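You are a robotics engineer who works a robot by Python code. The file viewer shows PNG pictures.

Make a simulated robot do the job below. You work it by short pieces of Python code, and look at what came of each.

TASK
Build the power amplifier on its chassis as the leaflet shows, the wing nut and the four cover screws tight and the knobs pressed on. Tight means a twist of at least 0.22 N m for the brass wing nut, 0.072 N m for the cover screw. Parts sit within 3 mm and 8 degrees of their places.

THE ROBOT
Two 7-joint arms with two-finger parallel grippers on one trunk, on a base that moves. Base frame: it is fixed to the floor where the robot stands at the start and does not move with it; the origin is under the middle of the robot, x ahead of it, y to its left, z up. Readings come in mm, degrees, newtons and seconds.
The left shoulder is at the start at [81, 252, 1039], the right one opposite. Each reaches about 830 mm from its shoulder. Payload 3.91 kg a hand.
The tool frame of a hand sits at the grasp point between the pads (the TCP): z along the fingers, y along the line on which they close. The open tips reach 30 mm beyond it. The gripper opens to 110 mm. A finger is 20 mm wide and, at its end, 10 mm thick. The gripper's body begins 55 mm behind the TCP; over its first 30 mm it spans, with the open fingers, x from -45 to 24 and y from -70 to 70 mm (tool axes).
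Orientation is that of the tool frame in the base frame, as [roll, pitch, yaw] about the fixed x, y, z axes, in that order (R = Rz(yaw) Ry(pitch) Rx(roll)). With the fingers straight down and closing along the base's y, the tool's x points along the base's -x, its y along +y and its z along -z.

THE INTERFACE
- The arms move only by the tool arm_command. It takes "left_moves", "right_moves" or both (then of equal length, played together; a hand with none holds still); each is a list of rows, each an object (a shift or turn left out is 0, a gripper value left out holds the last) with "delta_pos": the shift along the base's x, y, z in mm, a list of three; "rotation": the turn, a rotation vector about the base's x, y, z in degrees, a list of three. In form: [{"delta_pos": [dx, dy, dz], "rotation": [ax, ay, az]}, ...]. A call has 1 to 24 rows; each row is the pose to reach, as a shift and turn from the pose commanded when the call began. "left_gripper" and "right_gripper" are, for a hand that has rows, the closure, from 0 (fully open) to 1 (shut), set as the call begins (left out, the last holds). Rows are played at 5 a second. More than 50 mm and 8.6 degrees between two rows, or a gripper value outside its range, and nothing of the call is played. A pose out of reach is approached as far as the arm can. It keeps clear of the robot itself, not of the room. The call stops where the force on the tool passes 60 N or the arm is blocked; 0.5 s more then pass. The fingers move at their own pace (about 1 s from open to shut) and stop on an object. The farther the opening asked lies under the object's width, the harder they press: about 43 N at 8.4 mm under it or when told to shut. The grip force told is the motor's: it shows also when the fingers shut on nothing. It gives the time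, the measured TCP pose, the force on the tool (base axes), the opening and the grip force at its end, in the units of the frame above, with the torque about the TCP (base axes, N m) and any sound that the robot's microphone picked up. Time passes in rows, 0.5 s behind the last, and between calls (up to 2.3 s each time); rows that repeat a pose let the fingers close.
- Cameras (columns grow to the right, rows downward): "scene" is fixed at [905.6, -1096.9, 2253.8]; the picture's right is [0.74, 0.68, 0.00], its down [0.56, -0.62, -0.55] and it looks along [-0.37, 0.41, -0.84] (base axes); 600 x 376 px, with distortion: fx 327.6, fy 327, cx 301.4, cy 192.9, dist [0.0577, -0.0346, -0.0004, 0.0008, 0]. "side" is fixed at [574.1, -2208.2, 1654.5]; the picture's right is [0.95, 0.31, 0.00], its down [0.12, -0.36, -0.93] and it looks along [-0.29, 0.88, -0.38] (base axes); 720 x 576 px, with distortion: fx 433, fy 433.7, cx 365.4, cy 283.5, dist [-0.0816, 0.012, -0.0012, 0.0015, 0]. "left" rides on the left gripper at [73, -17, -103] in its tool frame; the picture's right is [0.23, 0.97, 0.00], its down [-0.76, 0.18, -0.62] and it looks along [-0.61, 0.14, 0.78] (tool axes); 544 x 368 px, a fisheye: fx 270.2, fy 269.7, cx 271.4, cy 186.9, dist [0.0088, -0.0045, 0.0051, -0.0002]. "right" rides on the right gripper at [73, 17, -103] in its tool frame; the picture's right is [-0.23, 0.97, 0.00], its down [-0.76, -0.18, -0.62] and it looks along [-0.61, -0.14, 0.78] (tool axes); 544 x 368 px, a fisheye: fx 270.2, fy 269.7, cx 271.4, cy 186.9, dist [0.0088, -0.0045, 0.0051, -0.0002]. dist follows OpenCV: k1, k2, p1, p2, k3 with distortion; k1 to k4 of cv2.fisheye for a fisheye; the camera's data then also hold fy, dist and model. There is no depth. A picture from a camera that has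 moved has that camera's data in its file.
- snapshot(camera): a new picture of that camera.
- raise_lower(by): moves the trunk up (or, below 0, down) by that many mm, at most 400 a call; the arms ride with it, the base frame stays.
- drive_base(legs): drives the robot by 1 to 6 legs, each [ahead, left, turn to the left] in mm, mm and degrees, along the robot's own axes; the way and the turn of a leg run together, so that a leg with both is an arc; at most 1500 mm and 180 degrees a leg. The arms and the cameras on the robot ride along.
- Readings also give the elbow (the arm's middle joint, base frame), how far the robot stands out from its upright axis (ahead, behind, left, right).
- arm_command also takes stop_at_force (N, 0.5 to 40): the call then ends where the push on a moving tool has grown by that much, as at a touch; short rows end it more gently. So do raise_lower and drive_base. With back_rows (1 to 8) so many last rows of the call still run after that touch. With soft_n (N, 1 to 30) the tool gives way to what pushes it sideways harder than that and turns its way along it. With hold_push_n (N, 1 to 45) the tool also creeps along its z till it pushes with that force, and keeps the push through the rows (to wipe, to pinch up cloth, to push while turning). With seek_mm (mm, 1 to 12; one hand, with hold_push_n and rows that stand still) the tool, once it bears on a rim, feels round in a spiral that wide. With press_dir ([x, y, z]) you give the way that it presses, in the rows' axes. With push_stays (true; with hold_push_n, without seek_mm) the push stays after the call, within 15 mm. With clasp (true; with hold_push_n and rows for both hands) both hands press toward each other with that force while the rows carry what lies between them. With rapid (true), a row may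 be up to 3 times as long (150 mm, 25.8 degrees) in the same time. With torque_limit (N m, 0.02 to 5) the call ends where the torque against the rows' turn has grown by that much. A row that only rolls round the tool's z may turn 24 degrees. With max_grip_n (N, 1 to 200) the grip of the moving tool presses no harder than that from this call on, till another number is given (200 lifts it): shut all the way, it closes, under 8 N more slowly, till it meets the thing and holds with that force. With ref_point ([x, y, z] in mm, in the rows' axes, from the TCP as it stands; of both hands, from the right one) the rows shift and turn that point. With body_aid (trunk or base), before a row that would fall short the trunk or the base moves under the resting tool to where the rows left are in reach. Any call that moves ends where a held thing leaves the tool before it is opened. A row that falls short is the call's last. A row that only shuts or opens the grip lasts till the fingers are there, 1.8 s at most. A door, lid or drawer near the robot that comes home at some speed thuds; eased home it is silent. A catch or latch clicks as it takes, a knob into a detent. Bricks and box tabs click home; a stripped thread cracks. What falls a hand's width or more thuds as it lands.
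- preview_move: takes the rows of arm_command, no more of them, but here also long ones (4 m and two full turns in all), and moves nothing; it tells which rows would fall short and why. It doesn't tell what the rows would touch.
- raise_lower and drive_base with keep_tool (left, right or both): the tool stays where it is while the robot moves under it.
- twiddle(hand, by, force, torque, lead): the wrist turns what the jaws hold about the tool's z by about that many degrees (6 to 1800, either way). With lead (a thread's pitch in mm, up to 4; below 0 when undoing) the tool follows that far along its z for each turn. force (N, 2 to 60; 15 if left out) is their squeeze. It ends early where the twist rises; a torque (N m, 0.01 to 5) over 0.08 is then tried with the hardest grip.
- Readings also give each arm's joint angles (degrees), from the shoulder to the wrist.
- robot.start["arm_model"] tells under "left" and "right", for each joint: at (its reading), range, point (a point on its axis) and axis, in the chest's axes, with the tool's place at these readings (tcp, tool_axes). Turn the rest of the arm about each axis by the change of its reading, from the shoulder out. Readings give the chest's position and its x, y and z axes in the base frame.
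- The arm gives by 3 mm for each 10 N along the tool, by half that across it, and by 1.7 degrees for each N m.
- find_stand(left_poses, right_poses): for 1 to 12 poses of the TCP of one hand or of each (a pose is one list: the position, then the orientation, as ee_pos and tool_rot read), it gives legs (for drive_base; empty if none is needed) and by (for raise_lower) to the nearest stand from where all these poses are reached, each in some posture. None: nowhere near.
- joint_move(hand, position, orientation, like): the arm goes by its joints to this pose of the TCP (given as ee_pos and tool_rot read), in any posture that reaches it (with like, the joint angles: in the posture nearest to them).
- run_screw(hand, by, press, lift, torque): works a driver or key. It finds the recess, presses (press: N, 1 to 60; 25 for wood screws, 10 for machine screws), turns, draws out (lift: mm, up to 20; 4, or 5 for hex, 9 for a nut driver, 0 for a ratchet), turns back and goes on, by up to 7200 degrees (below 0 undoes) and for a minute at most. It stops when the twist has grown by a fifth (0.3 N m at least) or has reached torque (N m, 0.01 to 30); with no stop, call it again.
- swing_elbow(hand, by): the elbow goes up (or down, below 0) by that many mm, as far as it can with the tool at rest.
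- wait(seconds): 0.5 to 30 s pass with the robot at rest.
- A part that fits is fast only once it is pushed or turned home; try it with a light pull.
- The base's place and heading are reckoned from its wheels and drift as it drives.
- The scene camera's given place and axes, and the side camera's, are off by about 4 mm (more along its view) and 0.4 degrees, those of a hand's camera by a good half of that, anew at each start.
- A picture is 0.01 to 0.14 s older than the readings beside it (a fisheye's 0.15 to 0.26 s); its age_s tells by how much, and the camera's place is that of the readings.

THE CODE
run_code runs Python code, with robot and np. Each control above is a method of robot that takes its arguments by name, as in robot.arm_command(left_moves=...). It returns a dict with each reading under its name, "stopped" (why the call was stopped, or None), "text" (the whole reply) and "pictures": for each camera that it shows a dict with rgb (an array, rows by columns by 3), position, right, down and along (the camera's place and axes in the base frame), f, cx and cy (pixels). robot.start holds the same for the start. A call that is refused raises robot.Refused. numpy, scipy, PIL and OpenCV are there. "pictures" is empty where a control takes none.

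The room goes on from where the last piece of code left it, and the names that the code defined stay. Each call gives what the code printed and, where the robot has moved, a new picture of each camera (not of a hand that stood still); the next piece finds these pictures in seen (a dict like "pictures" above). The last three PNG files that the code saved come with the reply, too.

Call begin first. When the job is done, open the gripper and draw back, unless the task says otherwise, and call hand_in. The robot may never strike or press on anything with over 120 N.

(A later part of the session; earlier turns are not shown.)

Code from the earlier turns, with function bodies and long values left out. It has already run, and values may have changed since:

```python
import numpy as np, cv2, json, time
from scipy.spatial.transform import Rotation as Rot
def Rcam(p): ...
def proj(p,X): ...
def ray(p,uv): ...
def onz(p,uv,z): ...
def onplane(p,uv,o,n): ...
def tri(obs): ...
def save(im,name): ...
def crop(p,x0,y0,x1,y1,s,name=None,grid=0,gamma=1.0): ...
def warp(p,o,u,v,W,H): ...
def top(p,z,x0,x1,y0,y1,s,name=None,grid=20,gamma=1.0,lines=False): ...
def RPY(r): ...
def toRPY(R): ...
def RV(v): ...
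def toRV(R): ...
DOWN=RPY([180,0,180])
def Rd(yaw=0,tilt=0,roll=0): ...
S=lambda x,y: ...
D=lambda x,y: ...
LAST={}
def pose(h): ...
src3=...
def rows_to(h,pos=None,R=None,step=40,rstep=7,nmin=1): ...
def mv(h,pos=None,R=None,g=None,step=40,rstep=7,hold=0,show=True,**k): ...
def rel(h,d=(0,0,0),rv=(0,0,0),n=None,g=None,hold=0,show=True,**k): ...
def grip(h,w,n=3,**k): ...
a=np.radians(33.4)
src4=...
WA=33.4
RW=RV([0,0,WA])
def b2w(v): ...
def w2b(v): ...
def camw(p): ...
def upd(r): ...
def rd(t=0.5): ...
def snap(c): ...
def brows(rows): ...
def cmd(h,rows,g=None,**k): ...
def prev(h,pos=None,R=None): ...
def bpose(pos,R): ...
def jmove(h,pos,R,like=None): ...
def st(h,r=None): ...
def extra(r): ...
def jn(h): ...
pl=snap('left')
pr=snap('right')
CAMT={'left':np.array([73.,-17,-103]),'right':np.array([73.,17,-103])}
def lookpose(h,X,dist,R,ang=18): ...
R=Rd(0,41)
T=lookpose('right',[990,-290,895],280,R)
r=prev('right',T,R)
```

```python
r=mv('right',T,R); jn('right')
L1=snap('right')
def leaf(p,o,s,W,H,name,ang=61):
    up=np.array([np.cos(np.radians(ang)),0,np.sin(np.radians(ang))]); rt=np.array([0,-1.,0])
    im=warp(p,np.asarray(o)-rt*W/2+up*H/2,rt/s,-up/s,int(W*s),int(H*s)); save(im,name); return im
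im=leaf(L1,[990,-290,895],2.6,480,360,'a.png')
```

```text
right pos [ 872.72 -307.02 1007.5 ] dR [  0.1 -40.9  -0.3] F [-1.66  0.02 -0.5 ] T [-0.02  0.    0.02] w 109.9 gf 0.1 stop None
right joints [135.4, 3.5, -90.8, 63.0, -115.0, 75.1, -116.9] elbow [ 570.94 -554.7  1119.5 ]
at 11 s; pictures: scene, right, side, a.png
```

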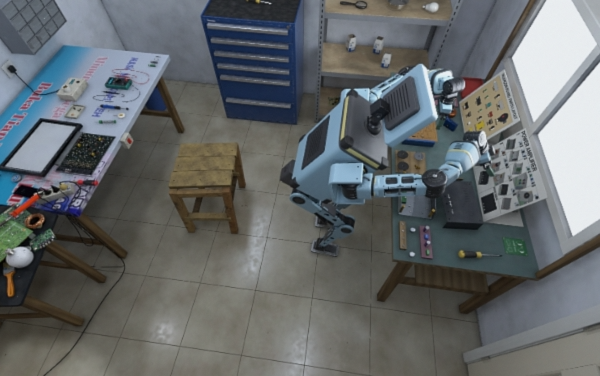

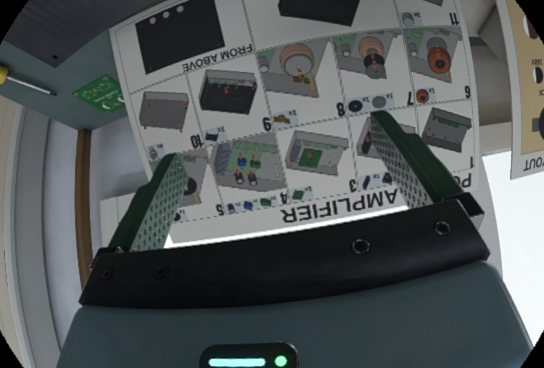

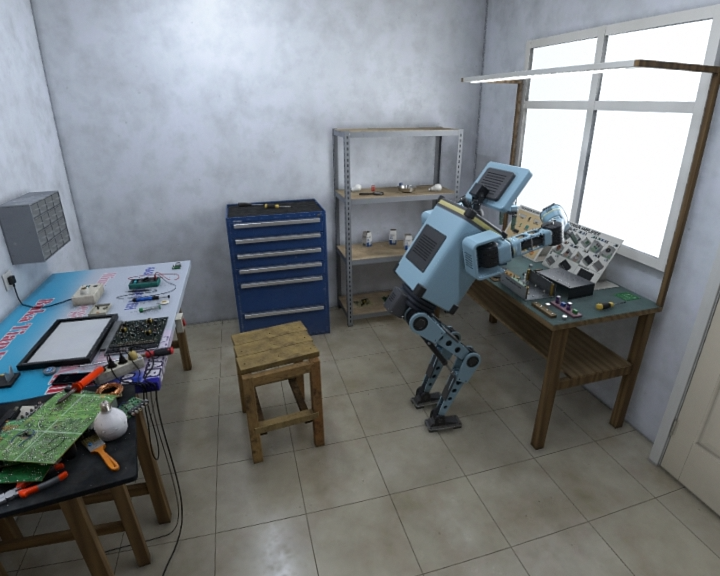

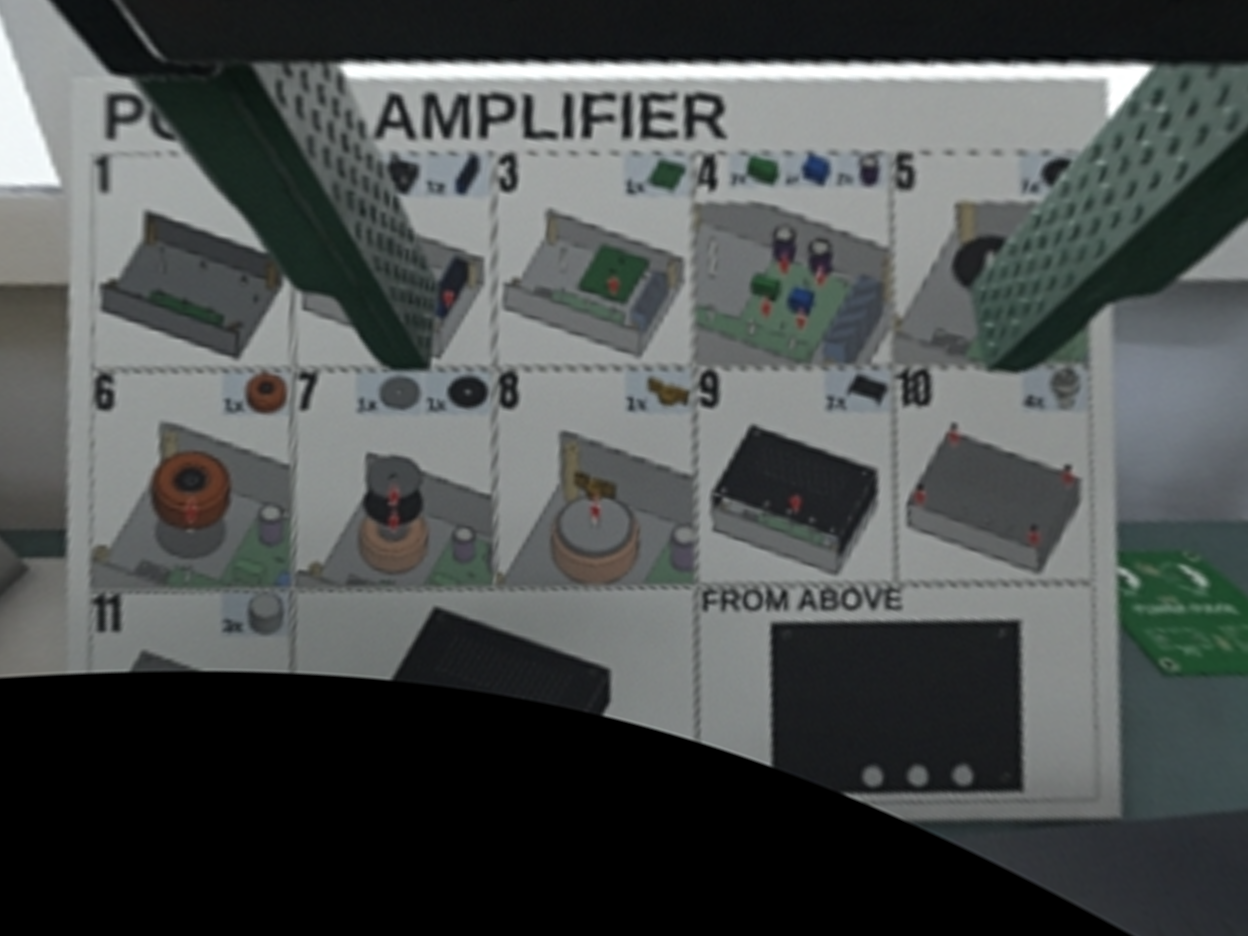

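```python
upL=np.array([np.cos(np.radians(61)),0,np.sin(np.radians(61))])
X=np.array([990,-175,895])+upL*80
T=lookpose('right',X,235,R); print(T); 
r=prev('right',T,R)
Xl=np.array([990,-175,895])+upL*80
Tl=lookpose('left',Xl,235,R); r=prev('left',Tl,R)
X=np.array([990,-370,895])+upL*80
T=lookpose('right',X,235,R); print(T); 
r=prev('right',T,R)
X=np.array([990,-370,895])+upL*80
T2=lookpose('right',X,185,R); print(T2); 
r=prev('right',T2,R)
```

```text
[ 950.02 -192.   1056.16]
right hand would fall short: row 1, 2 (row 1: the arm would meet the robot's body; short by 20.0 mm and 0.0 degrees; no clear posture reaches the last pose from here; it does with the base 200.0 mm ahead and 0.0 to the left; with body_aid the robot looks for a place from which the rows are in reach)
every row is in reach
[ 950.02 -387.   1056.16]
every row is in reach
[ 992.88 -387.   1030.41]
right hand would fall short: row 2 (row 2: the arm is stretched; short by 31.0 mm and 0.0 degrees; no clear posture reaches the last pose from here; it does with the base 100.0 mm ahead and 0.0 to the left; with body_aid the robot looks for a place from which the rows are in reach)
at 11 s; pictures: scene, side
```

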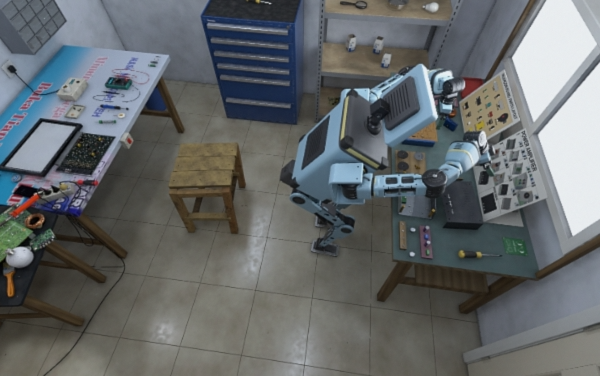

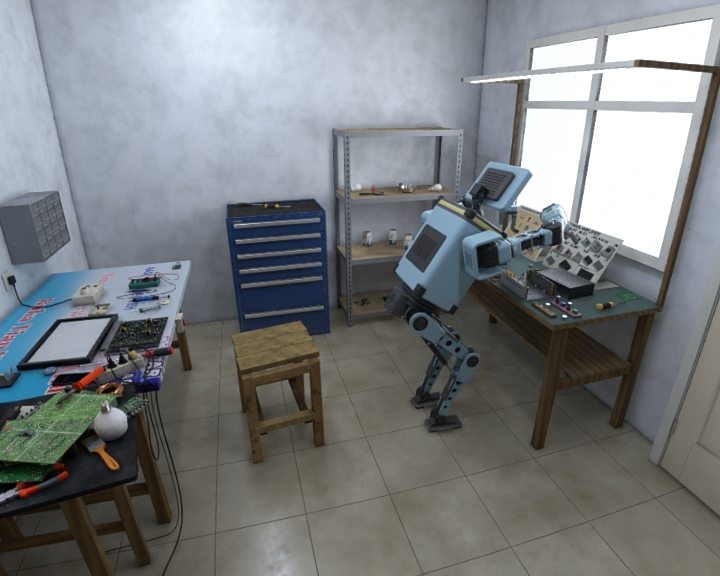

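```python
R=Rd(0,58)
X=np.array([990,-370,895])+upL*80
T=lookpose('right',X,215,R,15); print(T); 
r=prev('right',T,R)
if 'every row' in r['text']:
    mv('right',T,R); L2=snap('right'); im=leaf(L2,X,5,250,130,'a.png')
```

```text
[ 949.21 -387.   1035.16]
every row is in reach
right pos [ 949.18 -386.9  1037.1 ] dR [ -0.1 -58.    0.3] F [0.63 0.78 0.8 ] T [ 0.01  0.07 -0.01] w 109.9 gf 0.1 stop None
at 12 s; pictures: scene, right, side, a.png
```

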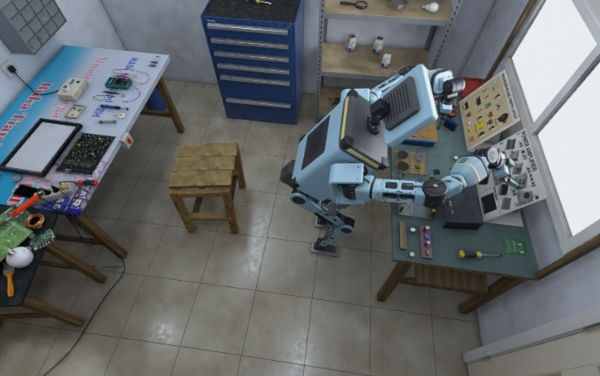

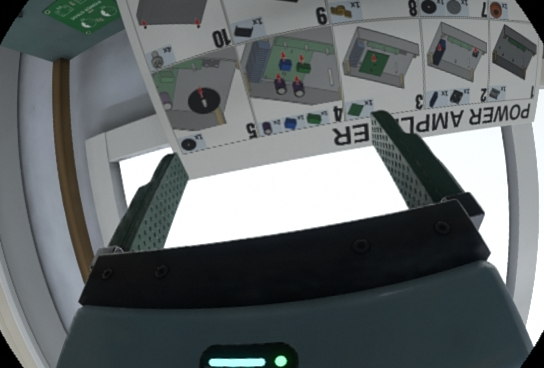

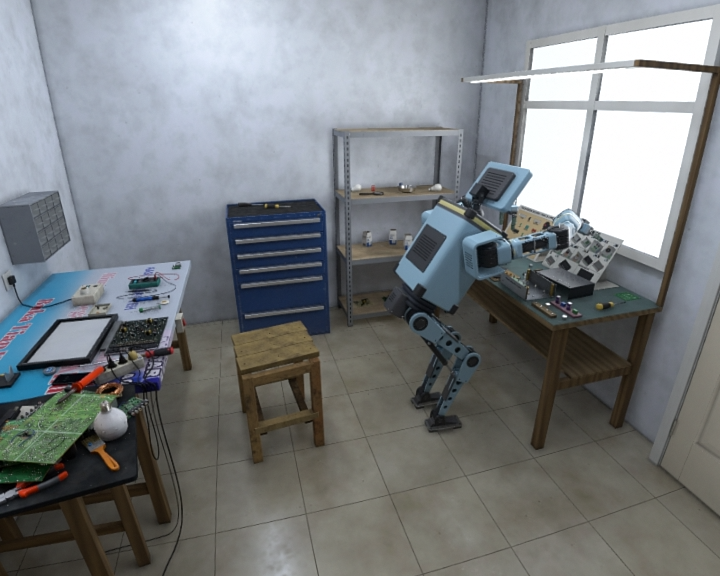

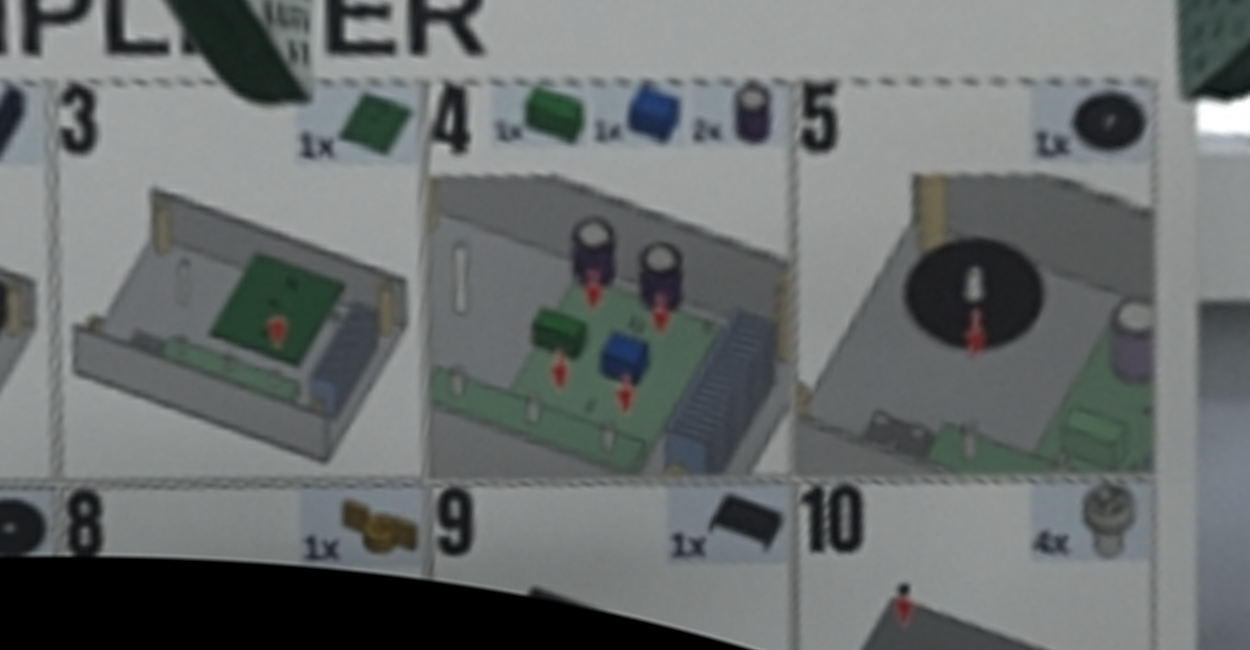

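```python
R=Rd(0,41)
X=np.array([990,-370,895])+upL*-5
T=lookpose('right',X,215,R,15); print(T); 
mv('right',T,R); L3=snap('right'); im=leaf(L3,X+upL*-30,4.5,270,200,'a.png')
mv('right',[620,-600,1020],Rd(0,0)); jn('right')
R=Rd(0,55)
X=np.array([990,-175,895])+upL*80
T=lookpose('left',X,210,R,17); print(T); 
r=prev('left',T,R)
if 'every row' in r['text']:
    mv('left',T,R); L4=snap('left'); im=leaf(L4,X,5,250,130,'b.png')
R=Rd(0,41)
X=np.array([990,-190,895])+upL*-40
T=lookpose('left',X,225,R,17); print(T); 
mv('left',T,R); L5=snap('left'); im=leaf(L5,X,4.5,270,200,'c.png')
```

```text
[ 932.   -387.    981.01]
right pos [ 930.57 -387.69  981.4 ] dR [  0.2 -41.    0.2] F [-0.11  0.55 -0.5 ] T [0.   0.02 0.01] w 109.9 gf 0.0 stop None
right pos [ 621.18 -601.13 1020.5 ] dR [-0.4 -0.4  0.2] F [ 0.06 -0.28 -0.8 ] T [-0.03  0.04  0.02] w 109.9 gf 0.1 stop None
right joints [141.1, 57.3, -83.4, 111.4, -73.2, 106.4, -123.4] elbow [ 438.53 -828.18 1116.2 ]
[ 955.31 -158.   1030.58]
every row is in reach
left pos [ 956.75 -157.96 1029.5 ] dR [  0.3 -54.5  -0.1] F [ 0.1   1.25 -0.4 ] T [-0.03  0.04  0.  ] w 110.0 gf 0.1 stop None
[ 902.46 -173.    949.4 ]
left pos [ 901.08 -172.28  950.8 ] dR [ -0.  -41.9  -0.2] F [ 0.5   0.39 -0.2 ] T [-0.01 -0.02 -0.02] w 110.0 gf 0.1 stop None
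at 19 s; pictures: scene, right, left, side, a.png, b.png, c.png
```

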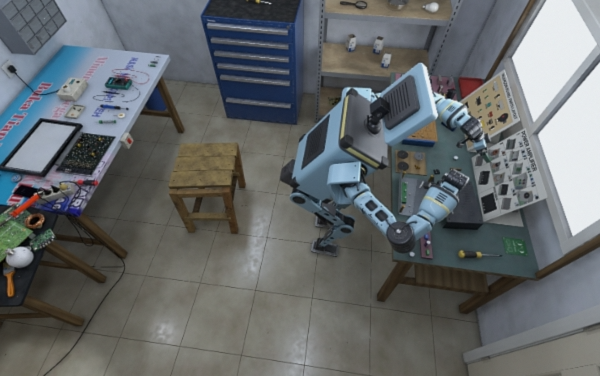

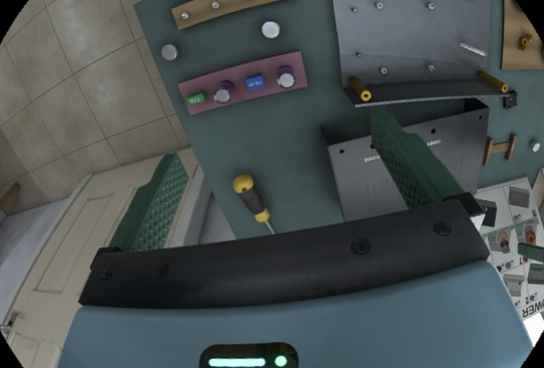

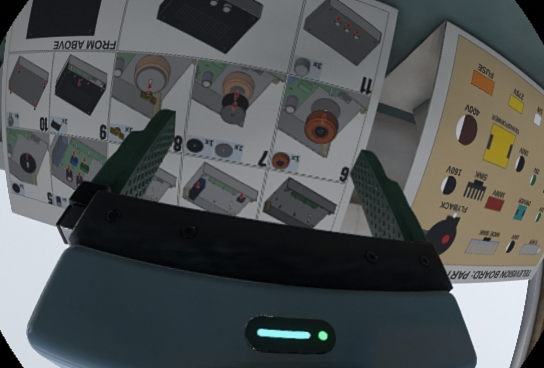

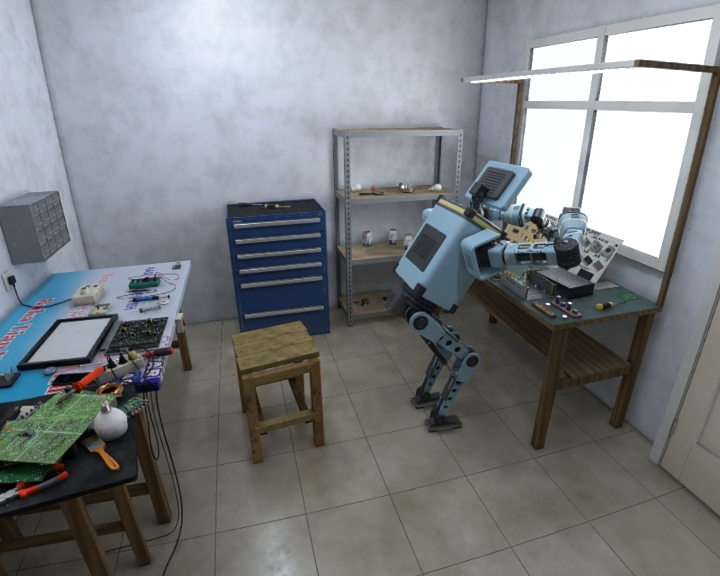

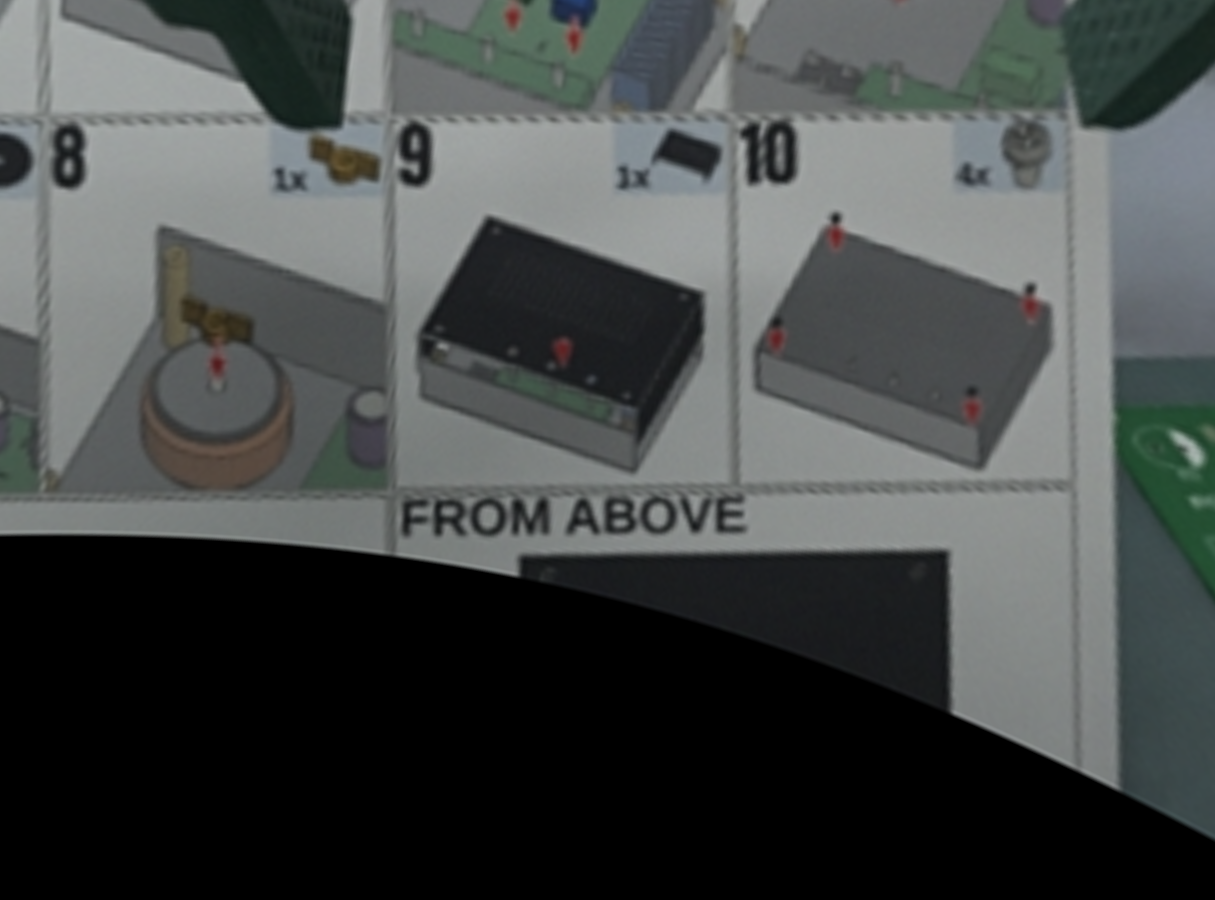

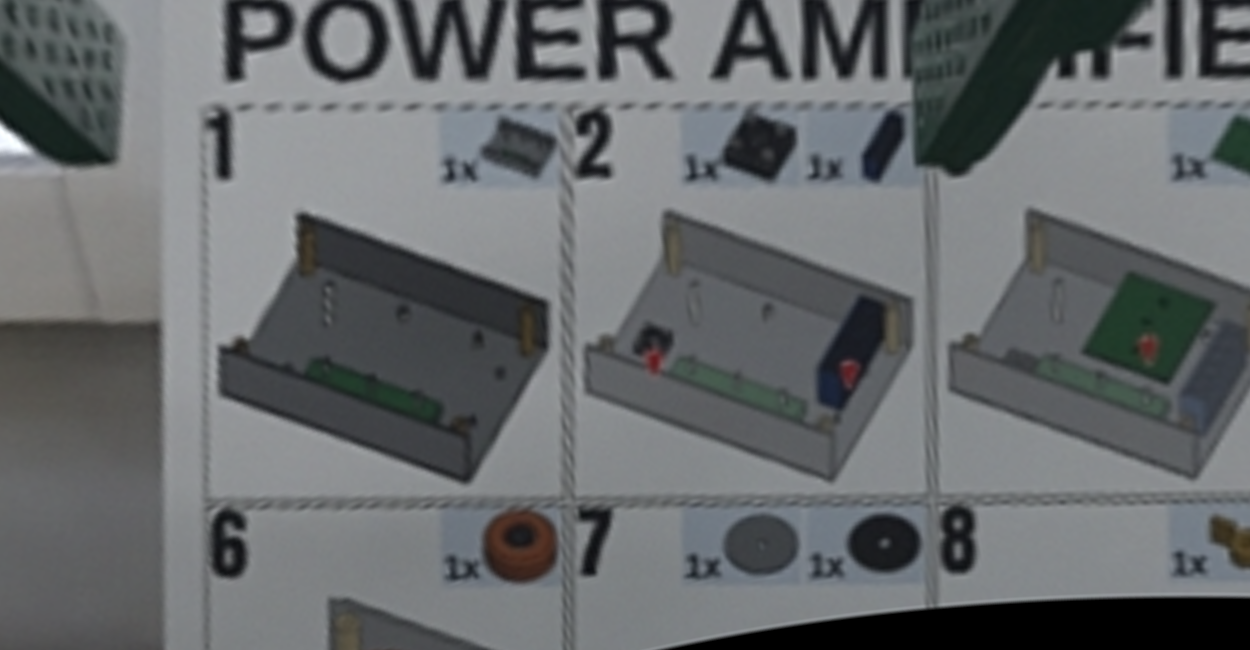

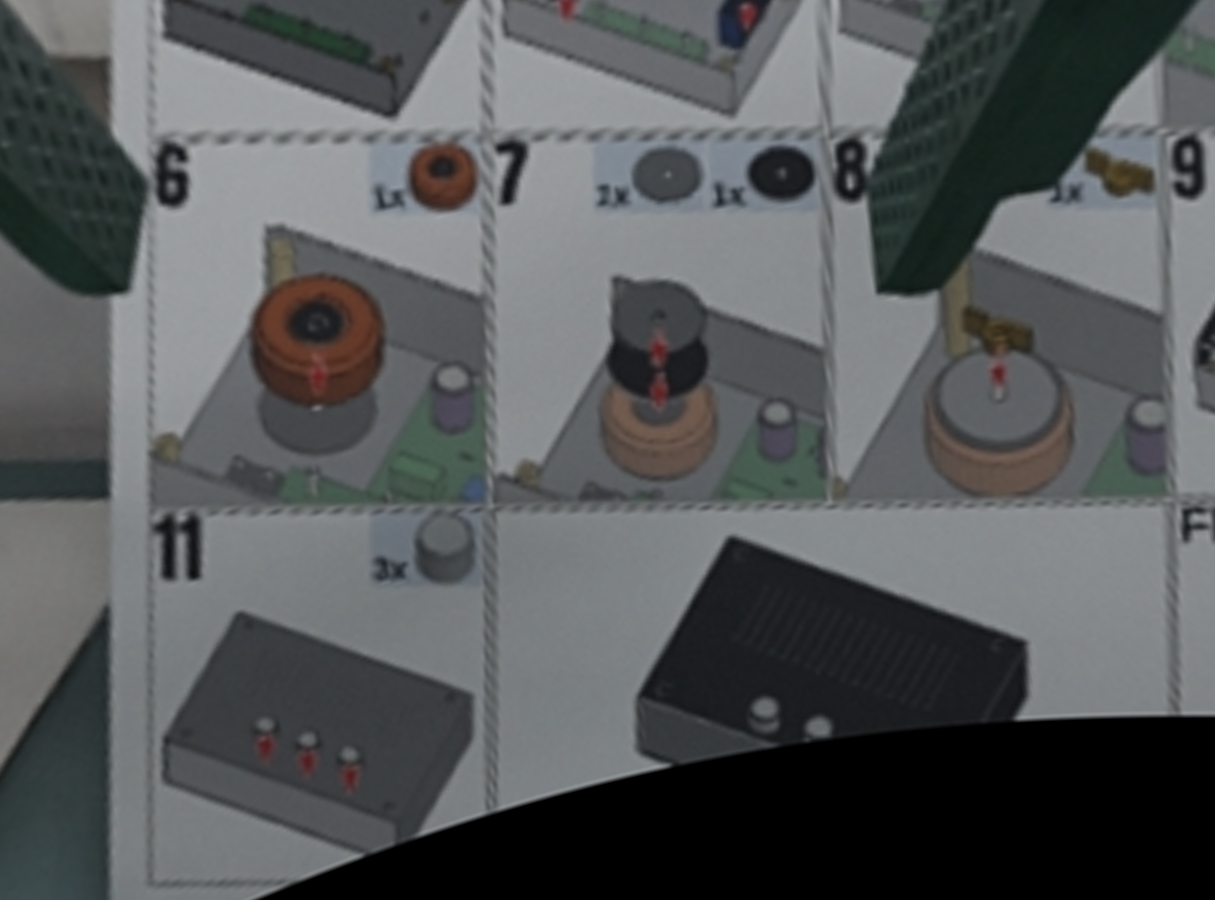

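```python
def okprev(h,pos,R):
    rows,d,rv=rows_to(h,pos,R,80,12)
    r=robot.preview_move(**{h+'_moves':brows(rows[:24])}); return 'every row' in r['text'], r['text']
mv('left',[760,-60,1000],Rd(0,10))
CL=[]
for (yaw,tilt,roll,dist,X) in [(0,0,0,260,(635,150,790)),(0,-15,0,240,(635,170,790)),(40,0,0,240,(635,150,790)),(80,0,0,240,(635,150,790)),(80,15,0,260,(635,130,790)),(30,20,15,270,(635,130,790)),(-30,10,-10,260,(635,130,790)),(-70,0,0,240,(635,130,790)),(-90,-10,0,230,(635,130,790)),(-20,-10,0,210,(635,110,790)),(0,30,0,280,(635,130,790)),(0,0,20,240,(635,100,790))]:
    R=Rd(yaw,tilt,roll); T=lookpose('left',X,dist,R,17)
    ok,t=okprev('left',T,R)
    if not ok or T[2]<880: print('skip',yaw,tilt,T,t[:150]); continue
    r=mv('left',T,R,hold=2); 
    if r['stopped']: break
    CL.append(snap('left'))
jn('left')
ims=[top(p,790,500,780,-20,370,1.0,grid=0) for p in CL]
while len(ims)%3: ims.append(ims[0]*0)
save(np.vstack([np.hstack(ims[i:i+3]) for i in range(0,len(ims),3)]),'a.png')
for p in CL: print(p['Rt'].T@(p['position']-p['tcp']), toRV(p['Rt'].T@Rcam(p)))
```

```text
left pos [759.83 -59.14 998.4 ] dR [-0.4 -9.7 -0.1] F [ 0.05  0.8  -1.1 ] T [-0.04 -0.04  0.04] w 110.0 gf 0.0 stop None
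left pos [632.59 164.07 936.  ] dR [ 0.1 -0.1  0.1] F [-0.44  0.91  0.14] T [-0.03  0.02  0.02] w 110.0 gf 0.2 stop None
left pos [670.57 188.97 911.2 ] dR [-0.1 15.1  0.1] F [ 0.27  0.53 -0.38] T [-0.02 -0.02 -0.03] w 110.0 gf 0.1 stop None
left pos [626.01 165.17 918.  ] dR [ 0.1 -0.1 39.9] F [ 0.08 -0.05  0.11] T [-0.02 -0.01 -0.02] w 110.0 gf 0.0 stop None
left pos [618.57 156.06 917.  ] dR [ 0.1  0.2 80.4] F [ 0.08  0.12 -0.19] T [ 0.02 -0.04  0.02] w 110.0 gf 0.1 stop None
left pos [611.68  91.49 929.1 ] dR [ -0.  -15.1  79.8] F [-0.27 -0.05 -0.06] T [-0.03  0.01  0.01] w 110.0 gf 0.0 stop None
left pos [594.46  81.17 932.7 ] dR [ 15.3 -19.7  29.9] F [ 0.1  -0.05  0.19] T [-0.    0.01 -0.03] w 110.0 gf 0.0 stop None
left pos [633.93 178.28 927.2 ] dR [-10.1 -10.1 -30.1] F [ 0.63  0.33 -0.01] T [-0.02  0.    0.02] w 110.0 gf 0.1 stop None
left pos [652.51 134.52 918.2 ] dR [  0.1  -0.2 -69.9] F [ 0.06 -0.17 -0.1 ] T [-0.01 -0.    0.01] w 110.0 gf 0.1 stop None
left pos [651.06 104.7  903.6 ] dR [ -0.1  10.2 -89.9] F [-0.2   0.44 -0.31] T [ 0.02  0.01 -0.03] w 110.0 gf 0.0 stop None
left pos [667.81 115.93 883.9 ] dR [ -0.1  10.3 -20.1] F [-0.07  0.71 -0.31] T [ 0.03 -0.02  0.01] w 110.0 gf 0.0 stop None
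left pos [546.01 145.57 929.5 ] dR [  0.3 -30.4  -0.1] F [-0.65 -0.16  0.33] T [0.01 0.02 0.01] w 110.0 gf 0.0 stop None
left pos [636.9   73.42 913.8 ] dR [19.8  0.1  0.1] F [ 0.26  0.28 -0.05] T [ 0.01 -0.03 -0.01] w 110.0 gf 0.0 stop None
left joints [119.5, 63.3, -80.5, 113.1, 78.0, -111.8, 46.6] elbow [ 416.57  221.22 1054.7 ]
[  73.21  -14.32 -104.35] [-32.47 -25.8   73.82]
[  73.43  -17.3  -104.34] [-32.5  -25.67  73.86]
[  72.93  -16.43 -103.56] [-32.42 -25.69  73.8 ]
[  72.06  -16.18 -102.78] [-32.46 -25.81  73.95]
[  71.89  -17.15 -104.23] [-32.54 -25.72  73.87]
[  71.64  -18.19 -102.7 ] [-32.56 -25.85  73.75]
[  73.16  -15.78 -105.24] [-32.4  -25.84  73.84]
[  73.17  -18.15 -101.79] [-32.4  -25.78  73.69]
[  71.93  -17.47 -104.18] [-32.44 -25.87  73.86]
[  73.58  -17.27 -104.09] [-32.58 -25.74  73.63]
[  74.13  -16.12 -102.94] [-32.64 -25.77  73.71]
[  73.52  -16.26 -103.92] [-32.6  -25.85  73.71]
at 43 s; pictures: scene, left, side, a.png
```

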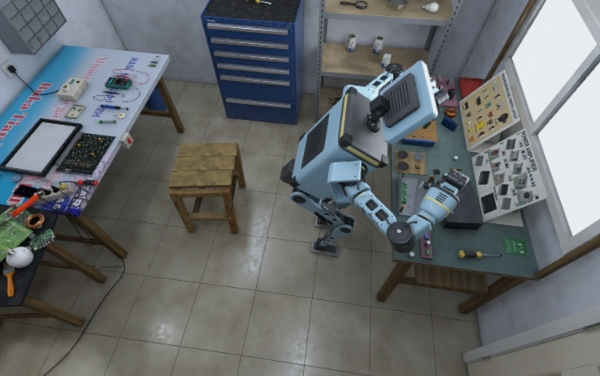

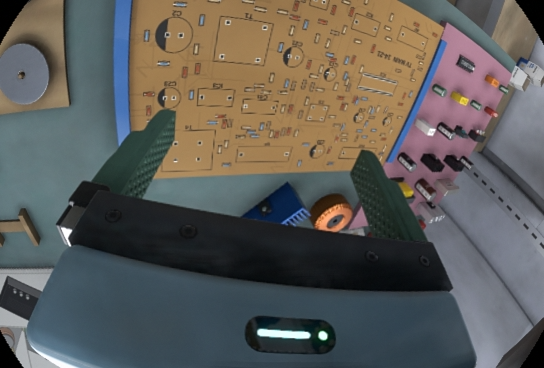

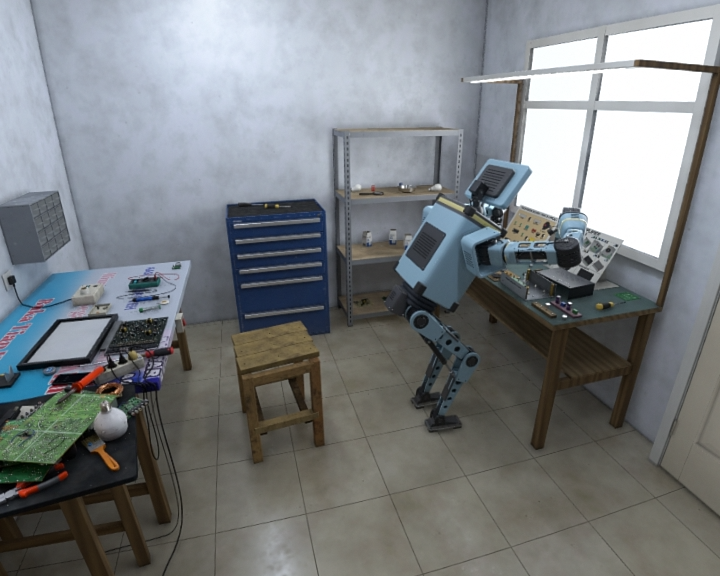

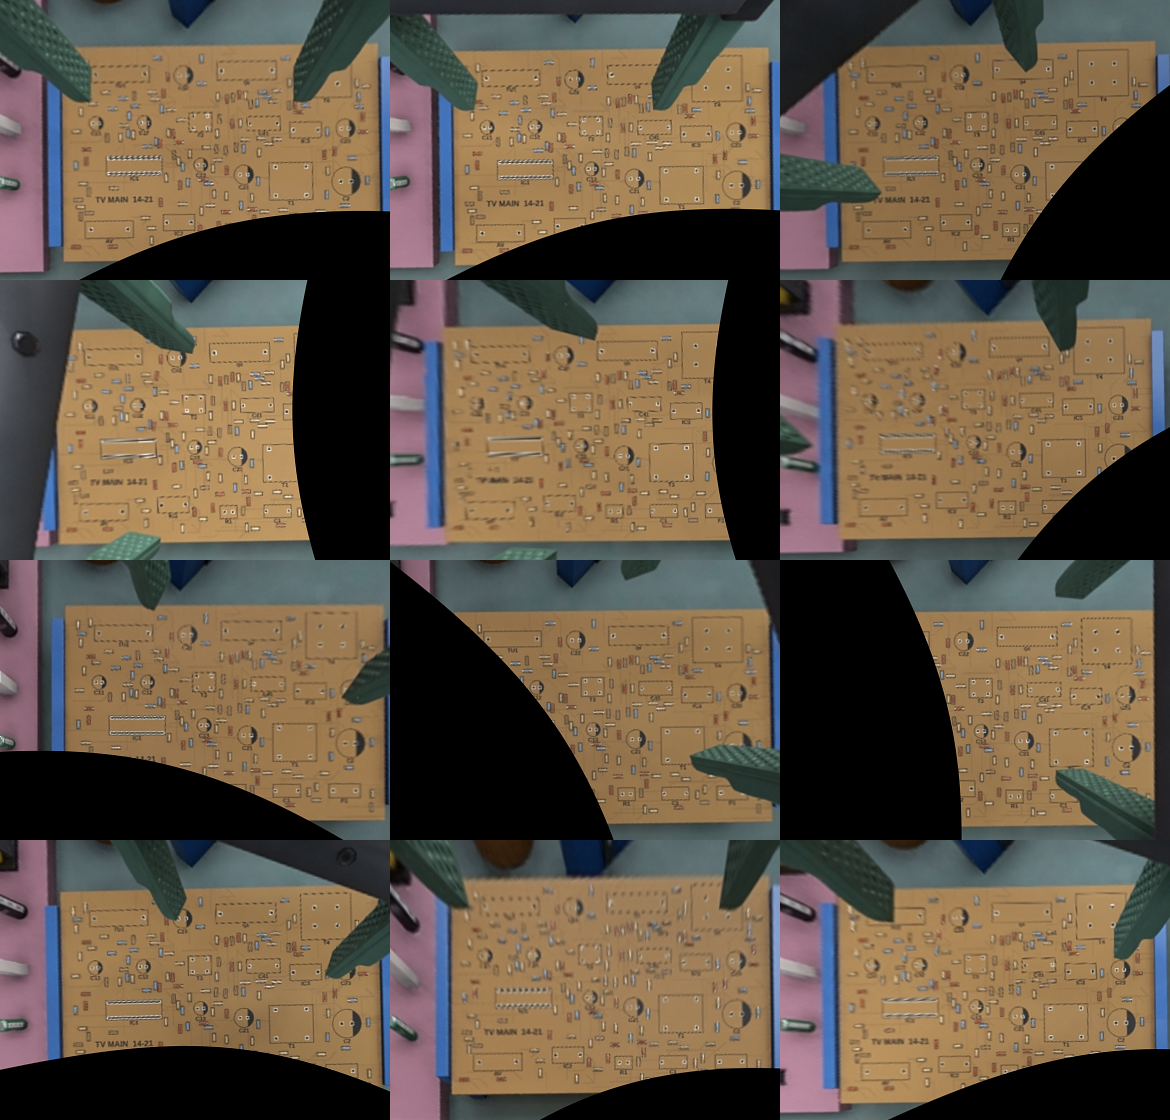

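```python
src5=r'''
def gmask(h):
    m=np.zeros((368,544),np.uint8)
    if h=='left':
        cv2.fillPoly(m,[np.array([(0,0),(543,0),(543,250),(440,235),(415,195),(385,150),(362,143),(345,165),(358,230),(160,195),(183,135),(180,103),(155,104),(120,135),(90,175),(55,190),(0,250)])],255)
    else:
        cv2.fillPoly(m,[np.array([(0,0),(543,0),(543,250),(488,190),(453,175),(423,135),(388,104),(363,103),(360,135),(395,200),(175,240),(198,175),(181,143),(158,150),(128,195),(100,235),(0,250)])],255)
    yy,xx=np.mgrid[:368,:544]; m[np.hypot(xx-272,yy-184)>285]=0; m[:3]=0
    return m
def planeview(p,o,u,v,W,H):
    im=warp(p,o,u,v,W,H); q=dict(p); q['rgb']=gmask(p['hand']); m=warp(q,o,u,v,W,H)>250
    g=cv2.cvtColor(im,cv2.COLOR_RGB2GRAY).astype(np.float32); g=cv2.GaussianBlur(g,(0,0),1.2)
    return g,m
def matchall(ps,o,u,v,W,H,half=16,srch=16,stepg=26,thr=.8):
    V=[planeview(p,o,u,v,W,H) for p in ps]; tr=[]
    for y in range(half+srch,H-half-srch,stepg):
        for x in range(half+srch,W-half-srch,stepg):
            ref=None; obs=[]
            for i,(g,m) in enumerate(V):
                if not m[y-half-6:y+half+7,x-half-6:x+half+7].all(): continue
                if ref is None:
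                    ref=g[y-half:y+half+1,x-half:x+half+1]
                    gx,gy=np.gradient(ref); ev=np.linalg.eigvalsh(np.cov(np.stack([gx.ravel(),gy.ravel()])))
                    if ev[0]<1.5: break
                    dx=dy=0
                else:
                    c=cv2.matchTemplate(g[y-half-srch:y+half+srch+1,x-half-srch:x+half+srch+1],ref,cv2.TM_CCOEFF_NORMED)
                    iy,ix=np.unravel_index(c.argmax(),c.shape)
                    if c.max()<thr or min(ix,iy)<1 or max(ix,iy)>2*srch-1: continue
                    f=lambda a,b,c_:.5*(a-c_)/(a-2*b+c_)
                    dx=ix-srch+f(*c[iy,ix-1:ix+2]); dy=iy-srch+f(*c[iy-1:iy+2,ix])
                X=np.asarray(o)+np.asarray(u)*(x+dx)+np.asarray(v)*(y+dy)
                obs.append((i,proj(ps[i],X),X))
            if len(obs)>=3: tr.append(obs)
    return tr
def setcam(p,pos,Rc):
    q=dict(p); q['position']=np.asarray(pos,float); q['right'],q['down'],q['along']=Rc.T; return q
'''
open('/workdir/h5.py','w').write(src5); exec(src5)
for z in (795,800,805):
    tr=matchall(CL,[750,320,z],[0,-.5,0],[-.5,0,0],640,460)
    print(z,len(tr),sum(map(len,tr)),np.mean([np.std([o[2] for o in t],0) for t in tr],0))
```

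```text
795 250 1750 [2.06 1.99 0.  ]
800 249 1754 [1.29 1.24 0.  ]
805 241 1707 [1.64 2.01 0.  ]
at 43 s; pictures: none, as the robot has not moved
```

```python
from scipy.sparse import lil_matrix
tr=matchall(CL,[750,320,801],[0,-.5,0],[-.5,0,0],640,460,stepg=36)
def ba(ps,tr,camfun,x0,prior=None):
    npar=len(x0); X0=np.array([np.mean([o[2] for o in t],0) for t in tr])
    idx=[[(j,o[1]) for j,t in enumerate(tr) for o in t if o[0]==i] for i in range(len(ps))]
    J=[np.array([a for a,b in l],int) for l in idx]; U=[np.array([b for a,b in l]).reshape(-1,2) for l in idx]
    def f(x):
        X=x[npar:].reshape(-1,3); r=[(proj(camfun(x[:npar],i),X[J[i]])-U[i]).ravel() for i in range(len(ps))]
        if prior: r.append(prior(x[:npar]))
        return np.concatenate(r)
    x=np.r_[x0,X0.ravel()]; n=len(f(x))
    def jac(x):
        f0=f(x); A=np.zeros((n,len(x)))
        for k in range(npar):
            y=x.copy(); y[k]+=1e-4; A[:,k]=(f(y)-f0)/1e-4
        jj=np.concatenate([np.repeat(j,2) for j in J])
        for c in range(3):
            y=x.copy(); y[npar+c::3]+=1e-4; d=(f(y)-f0)/1e-4; A[np.arange(len(jj)),npar+3*jj+c]=d[:len(jj)]
        return A
    nobs=2*sum(len(j) for j in J)
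    for it in range(8):
        r=f(x); A=jac(x); w=np.ones(n)
        if it>1: s=max(.15,2.5*np.median(np.abs(r[:nobs]))); w[:nobs]=1/np.sqrt(1+(r[:nobs]/s)**2)
        A*=w[:,None]; x=x-np.linalg.solve(A.T@A+1e-7*np.eye(len(x)),A.T@(r*w))
    r=f(x); return x[:npar],x[npar:].reshape(-1,3),np.sqrt(np.mean(r[:nobs]**2)),np.median(np.abs(r[:nobs]))
import inspect
def cfA(x,i):
    p=CL[i]; Rc=Rcam(p); return setcam(p,p['position']+Rc@x[:3],Rc@RV(x[3:6]))
x,X,rms,med=ba(CL,tr,cfA,np.zeros(6)); print('camdata',x,rms,med,X[:,2].mean(),X[:,2].std())
RCT={'left':np.array([[0.23,0.97,0],[-.76,.18,-.62],[-.61,.14,.78]]).T}
RCT['left']=Rot.from_matrix([p['Rt'].T@Rcam(p) for p in CL]).mean().as_matrix()
def cfB(x,i):
    p=CL[i]; return setcam(p,p['tcp']+p['Rt']@(CAMT['left']+x[:3]),p['Rt']@RCT['left']@RV(x[3:6]))
x,X,rms,med=ba(CL,tr,cfB,np.zeros(6)); print('tcp',x,rms,med,X[:,2].mean(),X[:,2].std())
def cfC(x,i):
    q=cfA(x,i); e=x[6+6*i:12+6*i]; return setcam(q,q['position']+e[:3],RV(e[3:])@Rcam(q))
x,X,rms,med=ba(CL,tr,cfC,np.zeros(6+6*len(CL)),lambda x:(x[6:].reshape(-1,6)*[.3,.3,.3,2,2,2]).ravel()); print('free',x[:6],rms,med,X[:,2].mean(),X[:,2].std())
for i,p in enumerate(CL):
    q=cfC(x,i); print(x[6+6*i:12+6*i], ' | tcp-implied minus camdata', p['tcp']+p['Rt']@CAMT['left']-p['position'], toRV(p['Rt']@RCT['left']@Rcam(p).T))
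```

```text
camdata [ 0.75 -1.31 -6.73 -0.8   0.05  0.96] 0.604654190868287 0.2862008795104458 800.7856892175033 2.3284482279280723
tcp [ 7.1  -1.18 -9.61 -1.16 -0.04  1.24] 0.828606914313145 0.4011541781655126 802.581516563491 2.1662056250923185
free [ 1.5  -0.59 -3.5  -0.39  0.07  0.26] 0.2044396566849618 0.05179653302718634 800.560108690339 1.605890102177802
[-0.22  0.24 -0.53 -0.12 -0.01  0.03]  | tcp-implied minus camdata [ 0.22 -2.68 -1.36] [ 0.02 -0.01  0.04]
[ 0.84  0.14  0.13 -0.07 -0.01  0.08]  | tcp-implied minus camdata [ 0.07  0.3  -1.41] [-0.07 -0.09  0.04]
[ 0.27 -0.51 -0.49  0.05  0.11 -0.18]  | tcp-implied minus camdata [ 0.31 -0.48 -0.56] [ 0.08 -0.08 -0.02]
[-0.   -0.63  0.26 -0.07 -0.03 -0.29]  | tcp-implied minus camdata [ 0.65 -1.07  0.22] [ 0.02 -0.01  0.16]
[-0.15  0.06 -0.51  0.04 -0.1   0.13]  | tcp-implied minus camdata [-0.28 -0.71 -1.47] [ 0.02 -0.09  0.02]
[-0.22  0.52  0.1   0.08  0.05 -0.04]  | tcp-implied minus camdata [-1.82  0.18  0.1 ] [-0.04  0.08  0.  ]
[-0.54 -1.18 -0.57 -0.05  0.09  0.45]  | tcp-implied minus camdata [-0.36 -1.64 -1.93] [ 0.06 -0.05  0.09]
[-0.2   0.27  1.36  0.02 -0.02 -0.02]  | tcp-implied minus camdata [1.13 0.24 1.21] [-0.01 -0.12 -0.08]
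[-0.02  0.25 -0.25  0.1  -0.    0.16]  | tcp-implied minus camdata [ 0.46  1.27 -0.97] [ 0.02 -0.08  0.09]
[ 0.09  0.48 -0.4   0.06  0.02 -0.47]  | tcp-implied minus camdata [ 0.44  0.12 -1.18] [-0.04  0.06 -0.16]
[-0.91  0.03  0.81 -0.08 -0.09  0.11]  | tcp-implied minus camdata [ 0.95 -0.89  0.62] [-0.02  0.08 -0.12]
[ 1.07  0.32  0.09  0.02 -0.05 -0.  ]  | tcp-implied minus camdata [ 0.52 -0.38 -1.12] [-0.01  0.12 -0.02]
at 43 s; pictures: none, as the robot has not moved
```

```python
def chk(h):
    p=snap(h); print(LAST['clock'],p['tcp'],p['position']-p['Rt']@CAMT[h],toRPY(p['Rt']@DOWN.T),toRPY(Rcam(p)@RCT[h].T@DOWN.T),LAST['chest position']); return p
r=mv('left',[640,100,920],Rd(0,0),hold=2); 
q=r['pictures']['left']; print('own pic',q['position']-pose('left')[1]@CAMT['left'])
ps=[chk('left'),chk('left')]
for i in range(4): rd(); ps.append(chk('left'))
rd(3); ps.append(chk('left'))
g0=cv2.cvtColor(ps[-1]['rgb'],7).astype(np.float32)[10:170,180:350]
for p in [q]+ps: print(cv2.phaseCorrelate(cv2.cvtColor(p['rgb'],7).astype(np.float32)[10:170,180:350].copy(),g0.copy(),cv2.createHanningWindow((170,160),5))[0])
```

```text
left pos [640.62  99.96 919.9 ] dR [-0.1 -0.1  0.1] F [0.15 0.37 0.32] T [-0.01 -0.03  0.02] w 110.0 gf 0.1 stop None
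Traceback (most recent call last):
  File "code15", line 5, in <module>
    q=r['pictures']['left']; print('own pic',q['position']-pose('left')[1]@CAMT['left'])
      ~~~~~~~~~~~~~^^^^^^^^
KeyError: 'left'
at 44 s; pictures: scene, left, side
```

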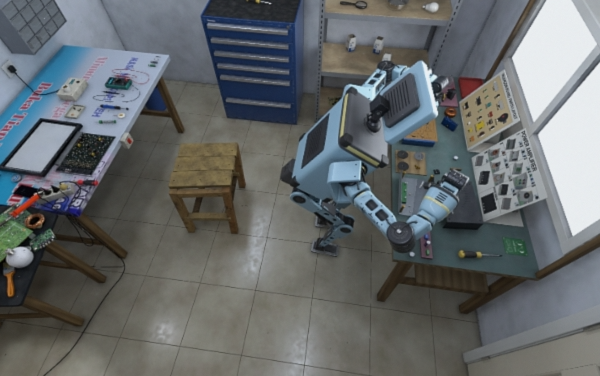

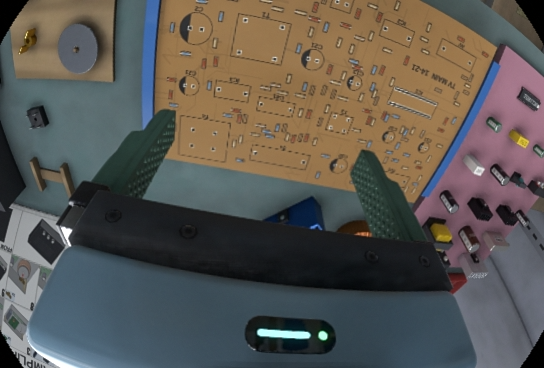

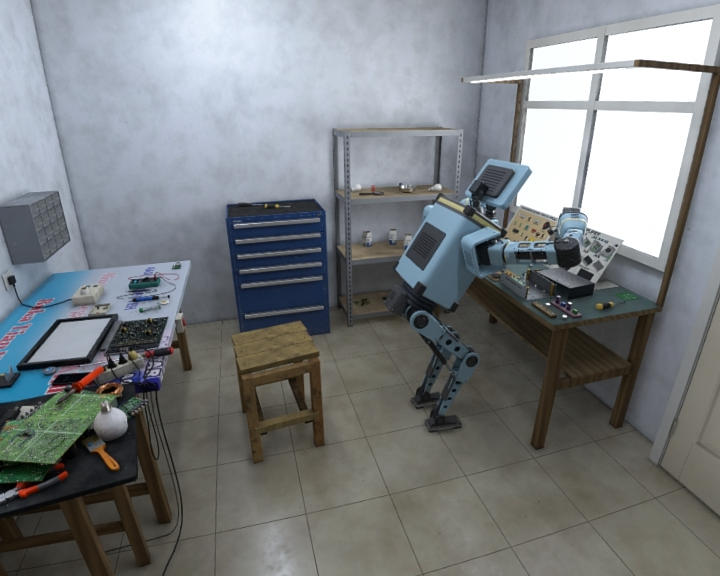

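```python
ps=[chk('left')]
for i in range(2): rd(); ps.append(chk('left'))
for i in range(5): rel('left',n=1,show=False); ps.append(chk('left'))
for i in range(5): 
    rel('left',[3,0,0],show=False); rel('left',[-3,0,0],show=False); ps.append(chk('left'))
g0=cv2.cvtColor(ps[0]['rgb'],7).astype(np.float32)[10:170,180:350]
for p in ps: print(np.array(cv2.phaseCorrelate(cv2.cvtColor(p['rgb'],7).astype(np.float32)[10:170,180:350].copy(),g0.copy(),cv2.createHanningWindow((170,160),5))[0]))
```

```text
44.0 [640.62  99.96 919.9 ] [639.78  99.69 920.3 ] [-0.1 -0.1  0.1] [-0.06 -0.25  0.03] [ 224.77 -312.55 1070.5 ]
44.5 [640.4  100.34 920.  ] [639.65  99.78 920.43] [-0.1 -0.2  0.1] [ 0.04 -0.27  0.07] [ 224.66 -312.36 1070.5 ]
45.0 [640.48 100.29 920.  ] [640.62 100.7  920.73] [-0.1 -0.2  0.1] [ 0.03 -0.18  0.08] [ 224.66 -312.36 1070.5 ]
45.2 [640.43 100.21 920.  ] [640.62 100.7  920.73] [-0.1 -0.2  0.1] [ 0.03 -0.18  0.08] [ 224.66 -312.36 1070.5 ]
45.5 [640.43 100.21 920.  ] [640.47 100.75 920.63] [-0.  -0.1  0. ] [ 0.02 -0.18  0.08] [ 224.66 -312.36 1070.5 ]
45.8 [640.43 100.21 920.  ] [640.47 100.75 920.63] [-0.  -0.1  0. ] [ 0.03 -0.18  0.08] [ 224.66 -312.36 1070.5 ]
46.1 [640.43 100.21 920.  ] [640.47 100.75 920.63] [-0.  -0.1  0. ] [ 0.02 -0.17  0.08] [ 224.66 -312.36 1070.5 ]
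46.4 [640.43 100.21 920.  ] [640.59 101.   920.76] [ 0.  -0.2  0.2] [ 0.02 -0.17  0.08] [ 224.66 -312.36 1070.5 ]
47.5 [638.77  99.5  919.9 ] [640.28 100.81 921.01] [ 0.1 -0.3  0. ] [ 0.03 -0.21  0.13] [ 224.57 -312.3  1070.5 ]
48.5 [640.85  99.57 919.9 ] [640.38 100.79 920.98] [-0.  -0.3  0.1] [ 0.03 -0.21  0.13] [ 224.57 -312.3  1070.5 ]
49.8 [639.46 100.37 920.9 ] [639.88 101.48 919.48] [-0.  -0.3  0.1] [-0.04 -0.28  0.15] [ 224.57 -312.3  1070.5 ]
50.8 [640.23 100.45 921.4 ] [639.88 101.48 919.48] [-0.  -0.3  0.1] [-0.04 -0.29  0.16] [ 224.57 -312.3  1070.5 ]
51.9 [640.4 100.7 920.3] [640.4  101.9  919.61] [ 0.1 -0.3  0.2] [-0.04 -0.28  0.14] [ 224.57 -312.3  1070.5 ]
[0. 0.]
[ 0.24 -0.01]
[0.21 0.01]
[0.06 0.02]
[0.06 0.03]
[0.1  0.01]
[0.11 0.  ]
[0.12 0.02]
[-0.24  2.52]
[-0.22  2.56]
[-0.1   0.36]
[0.02 2.12]
[-0.42  2.3 ]
at 52 s; pictures: scene, side
```

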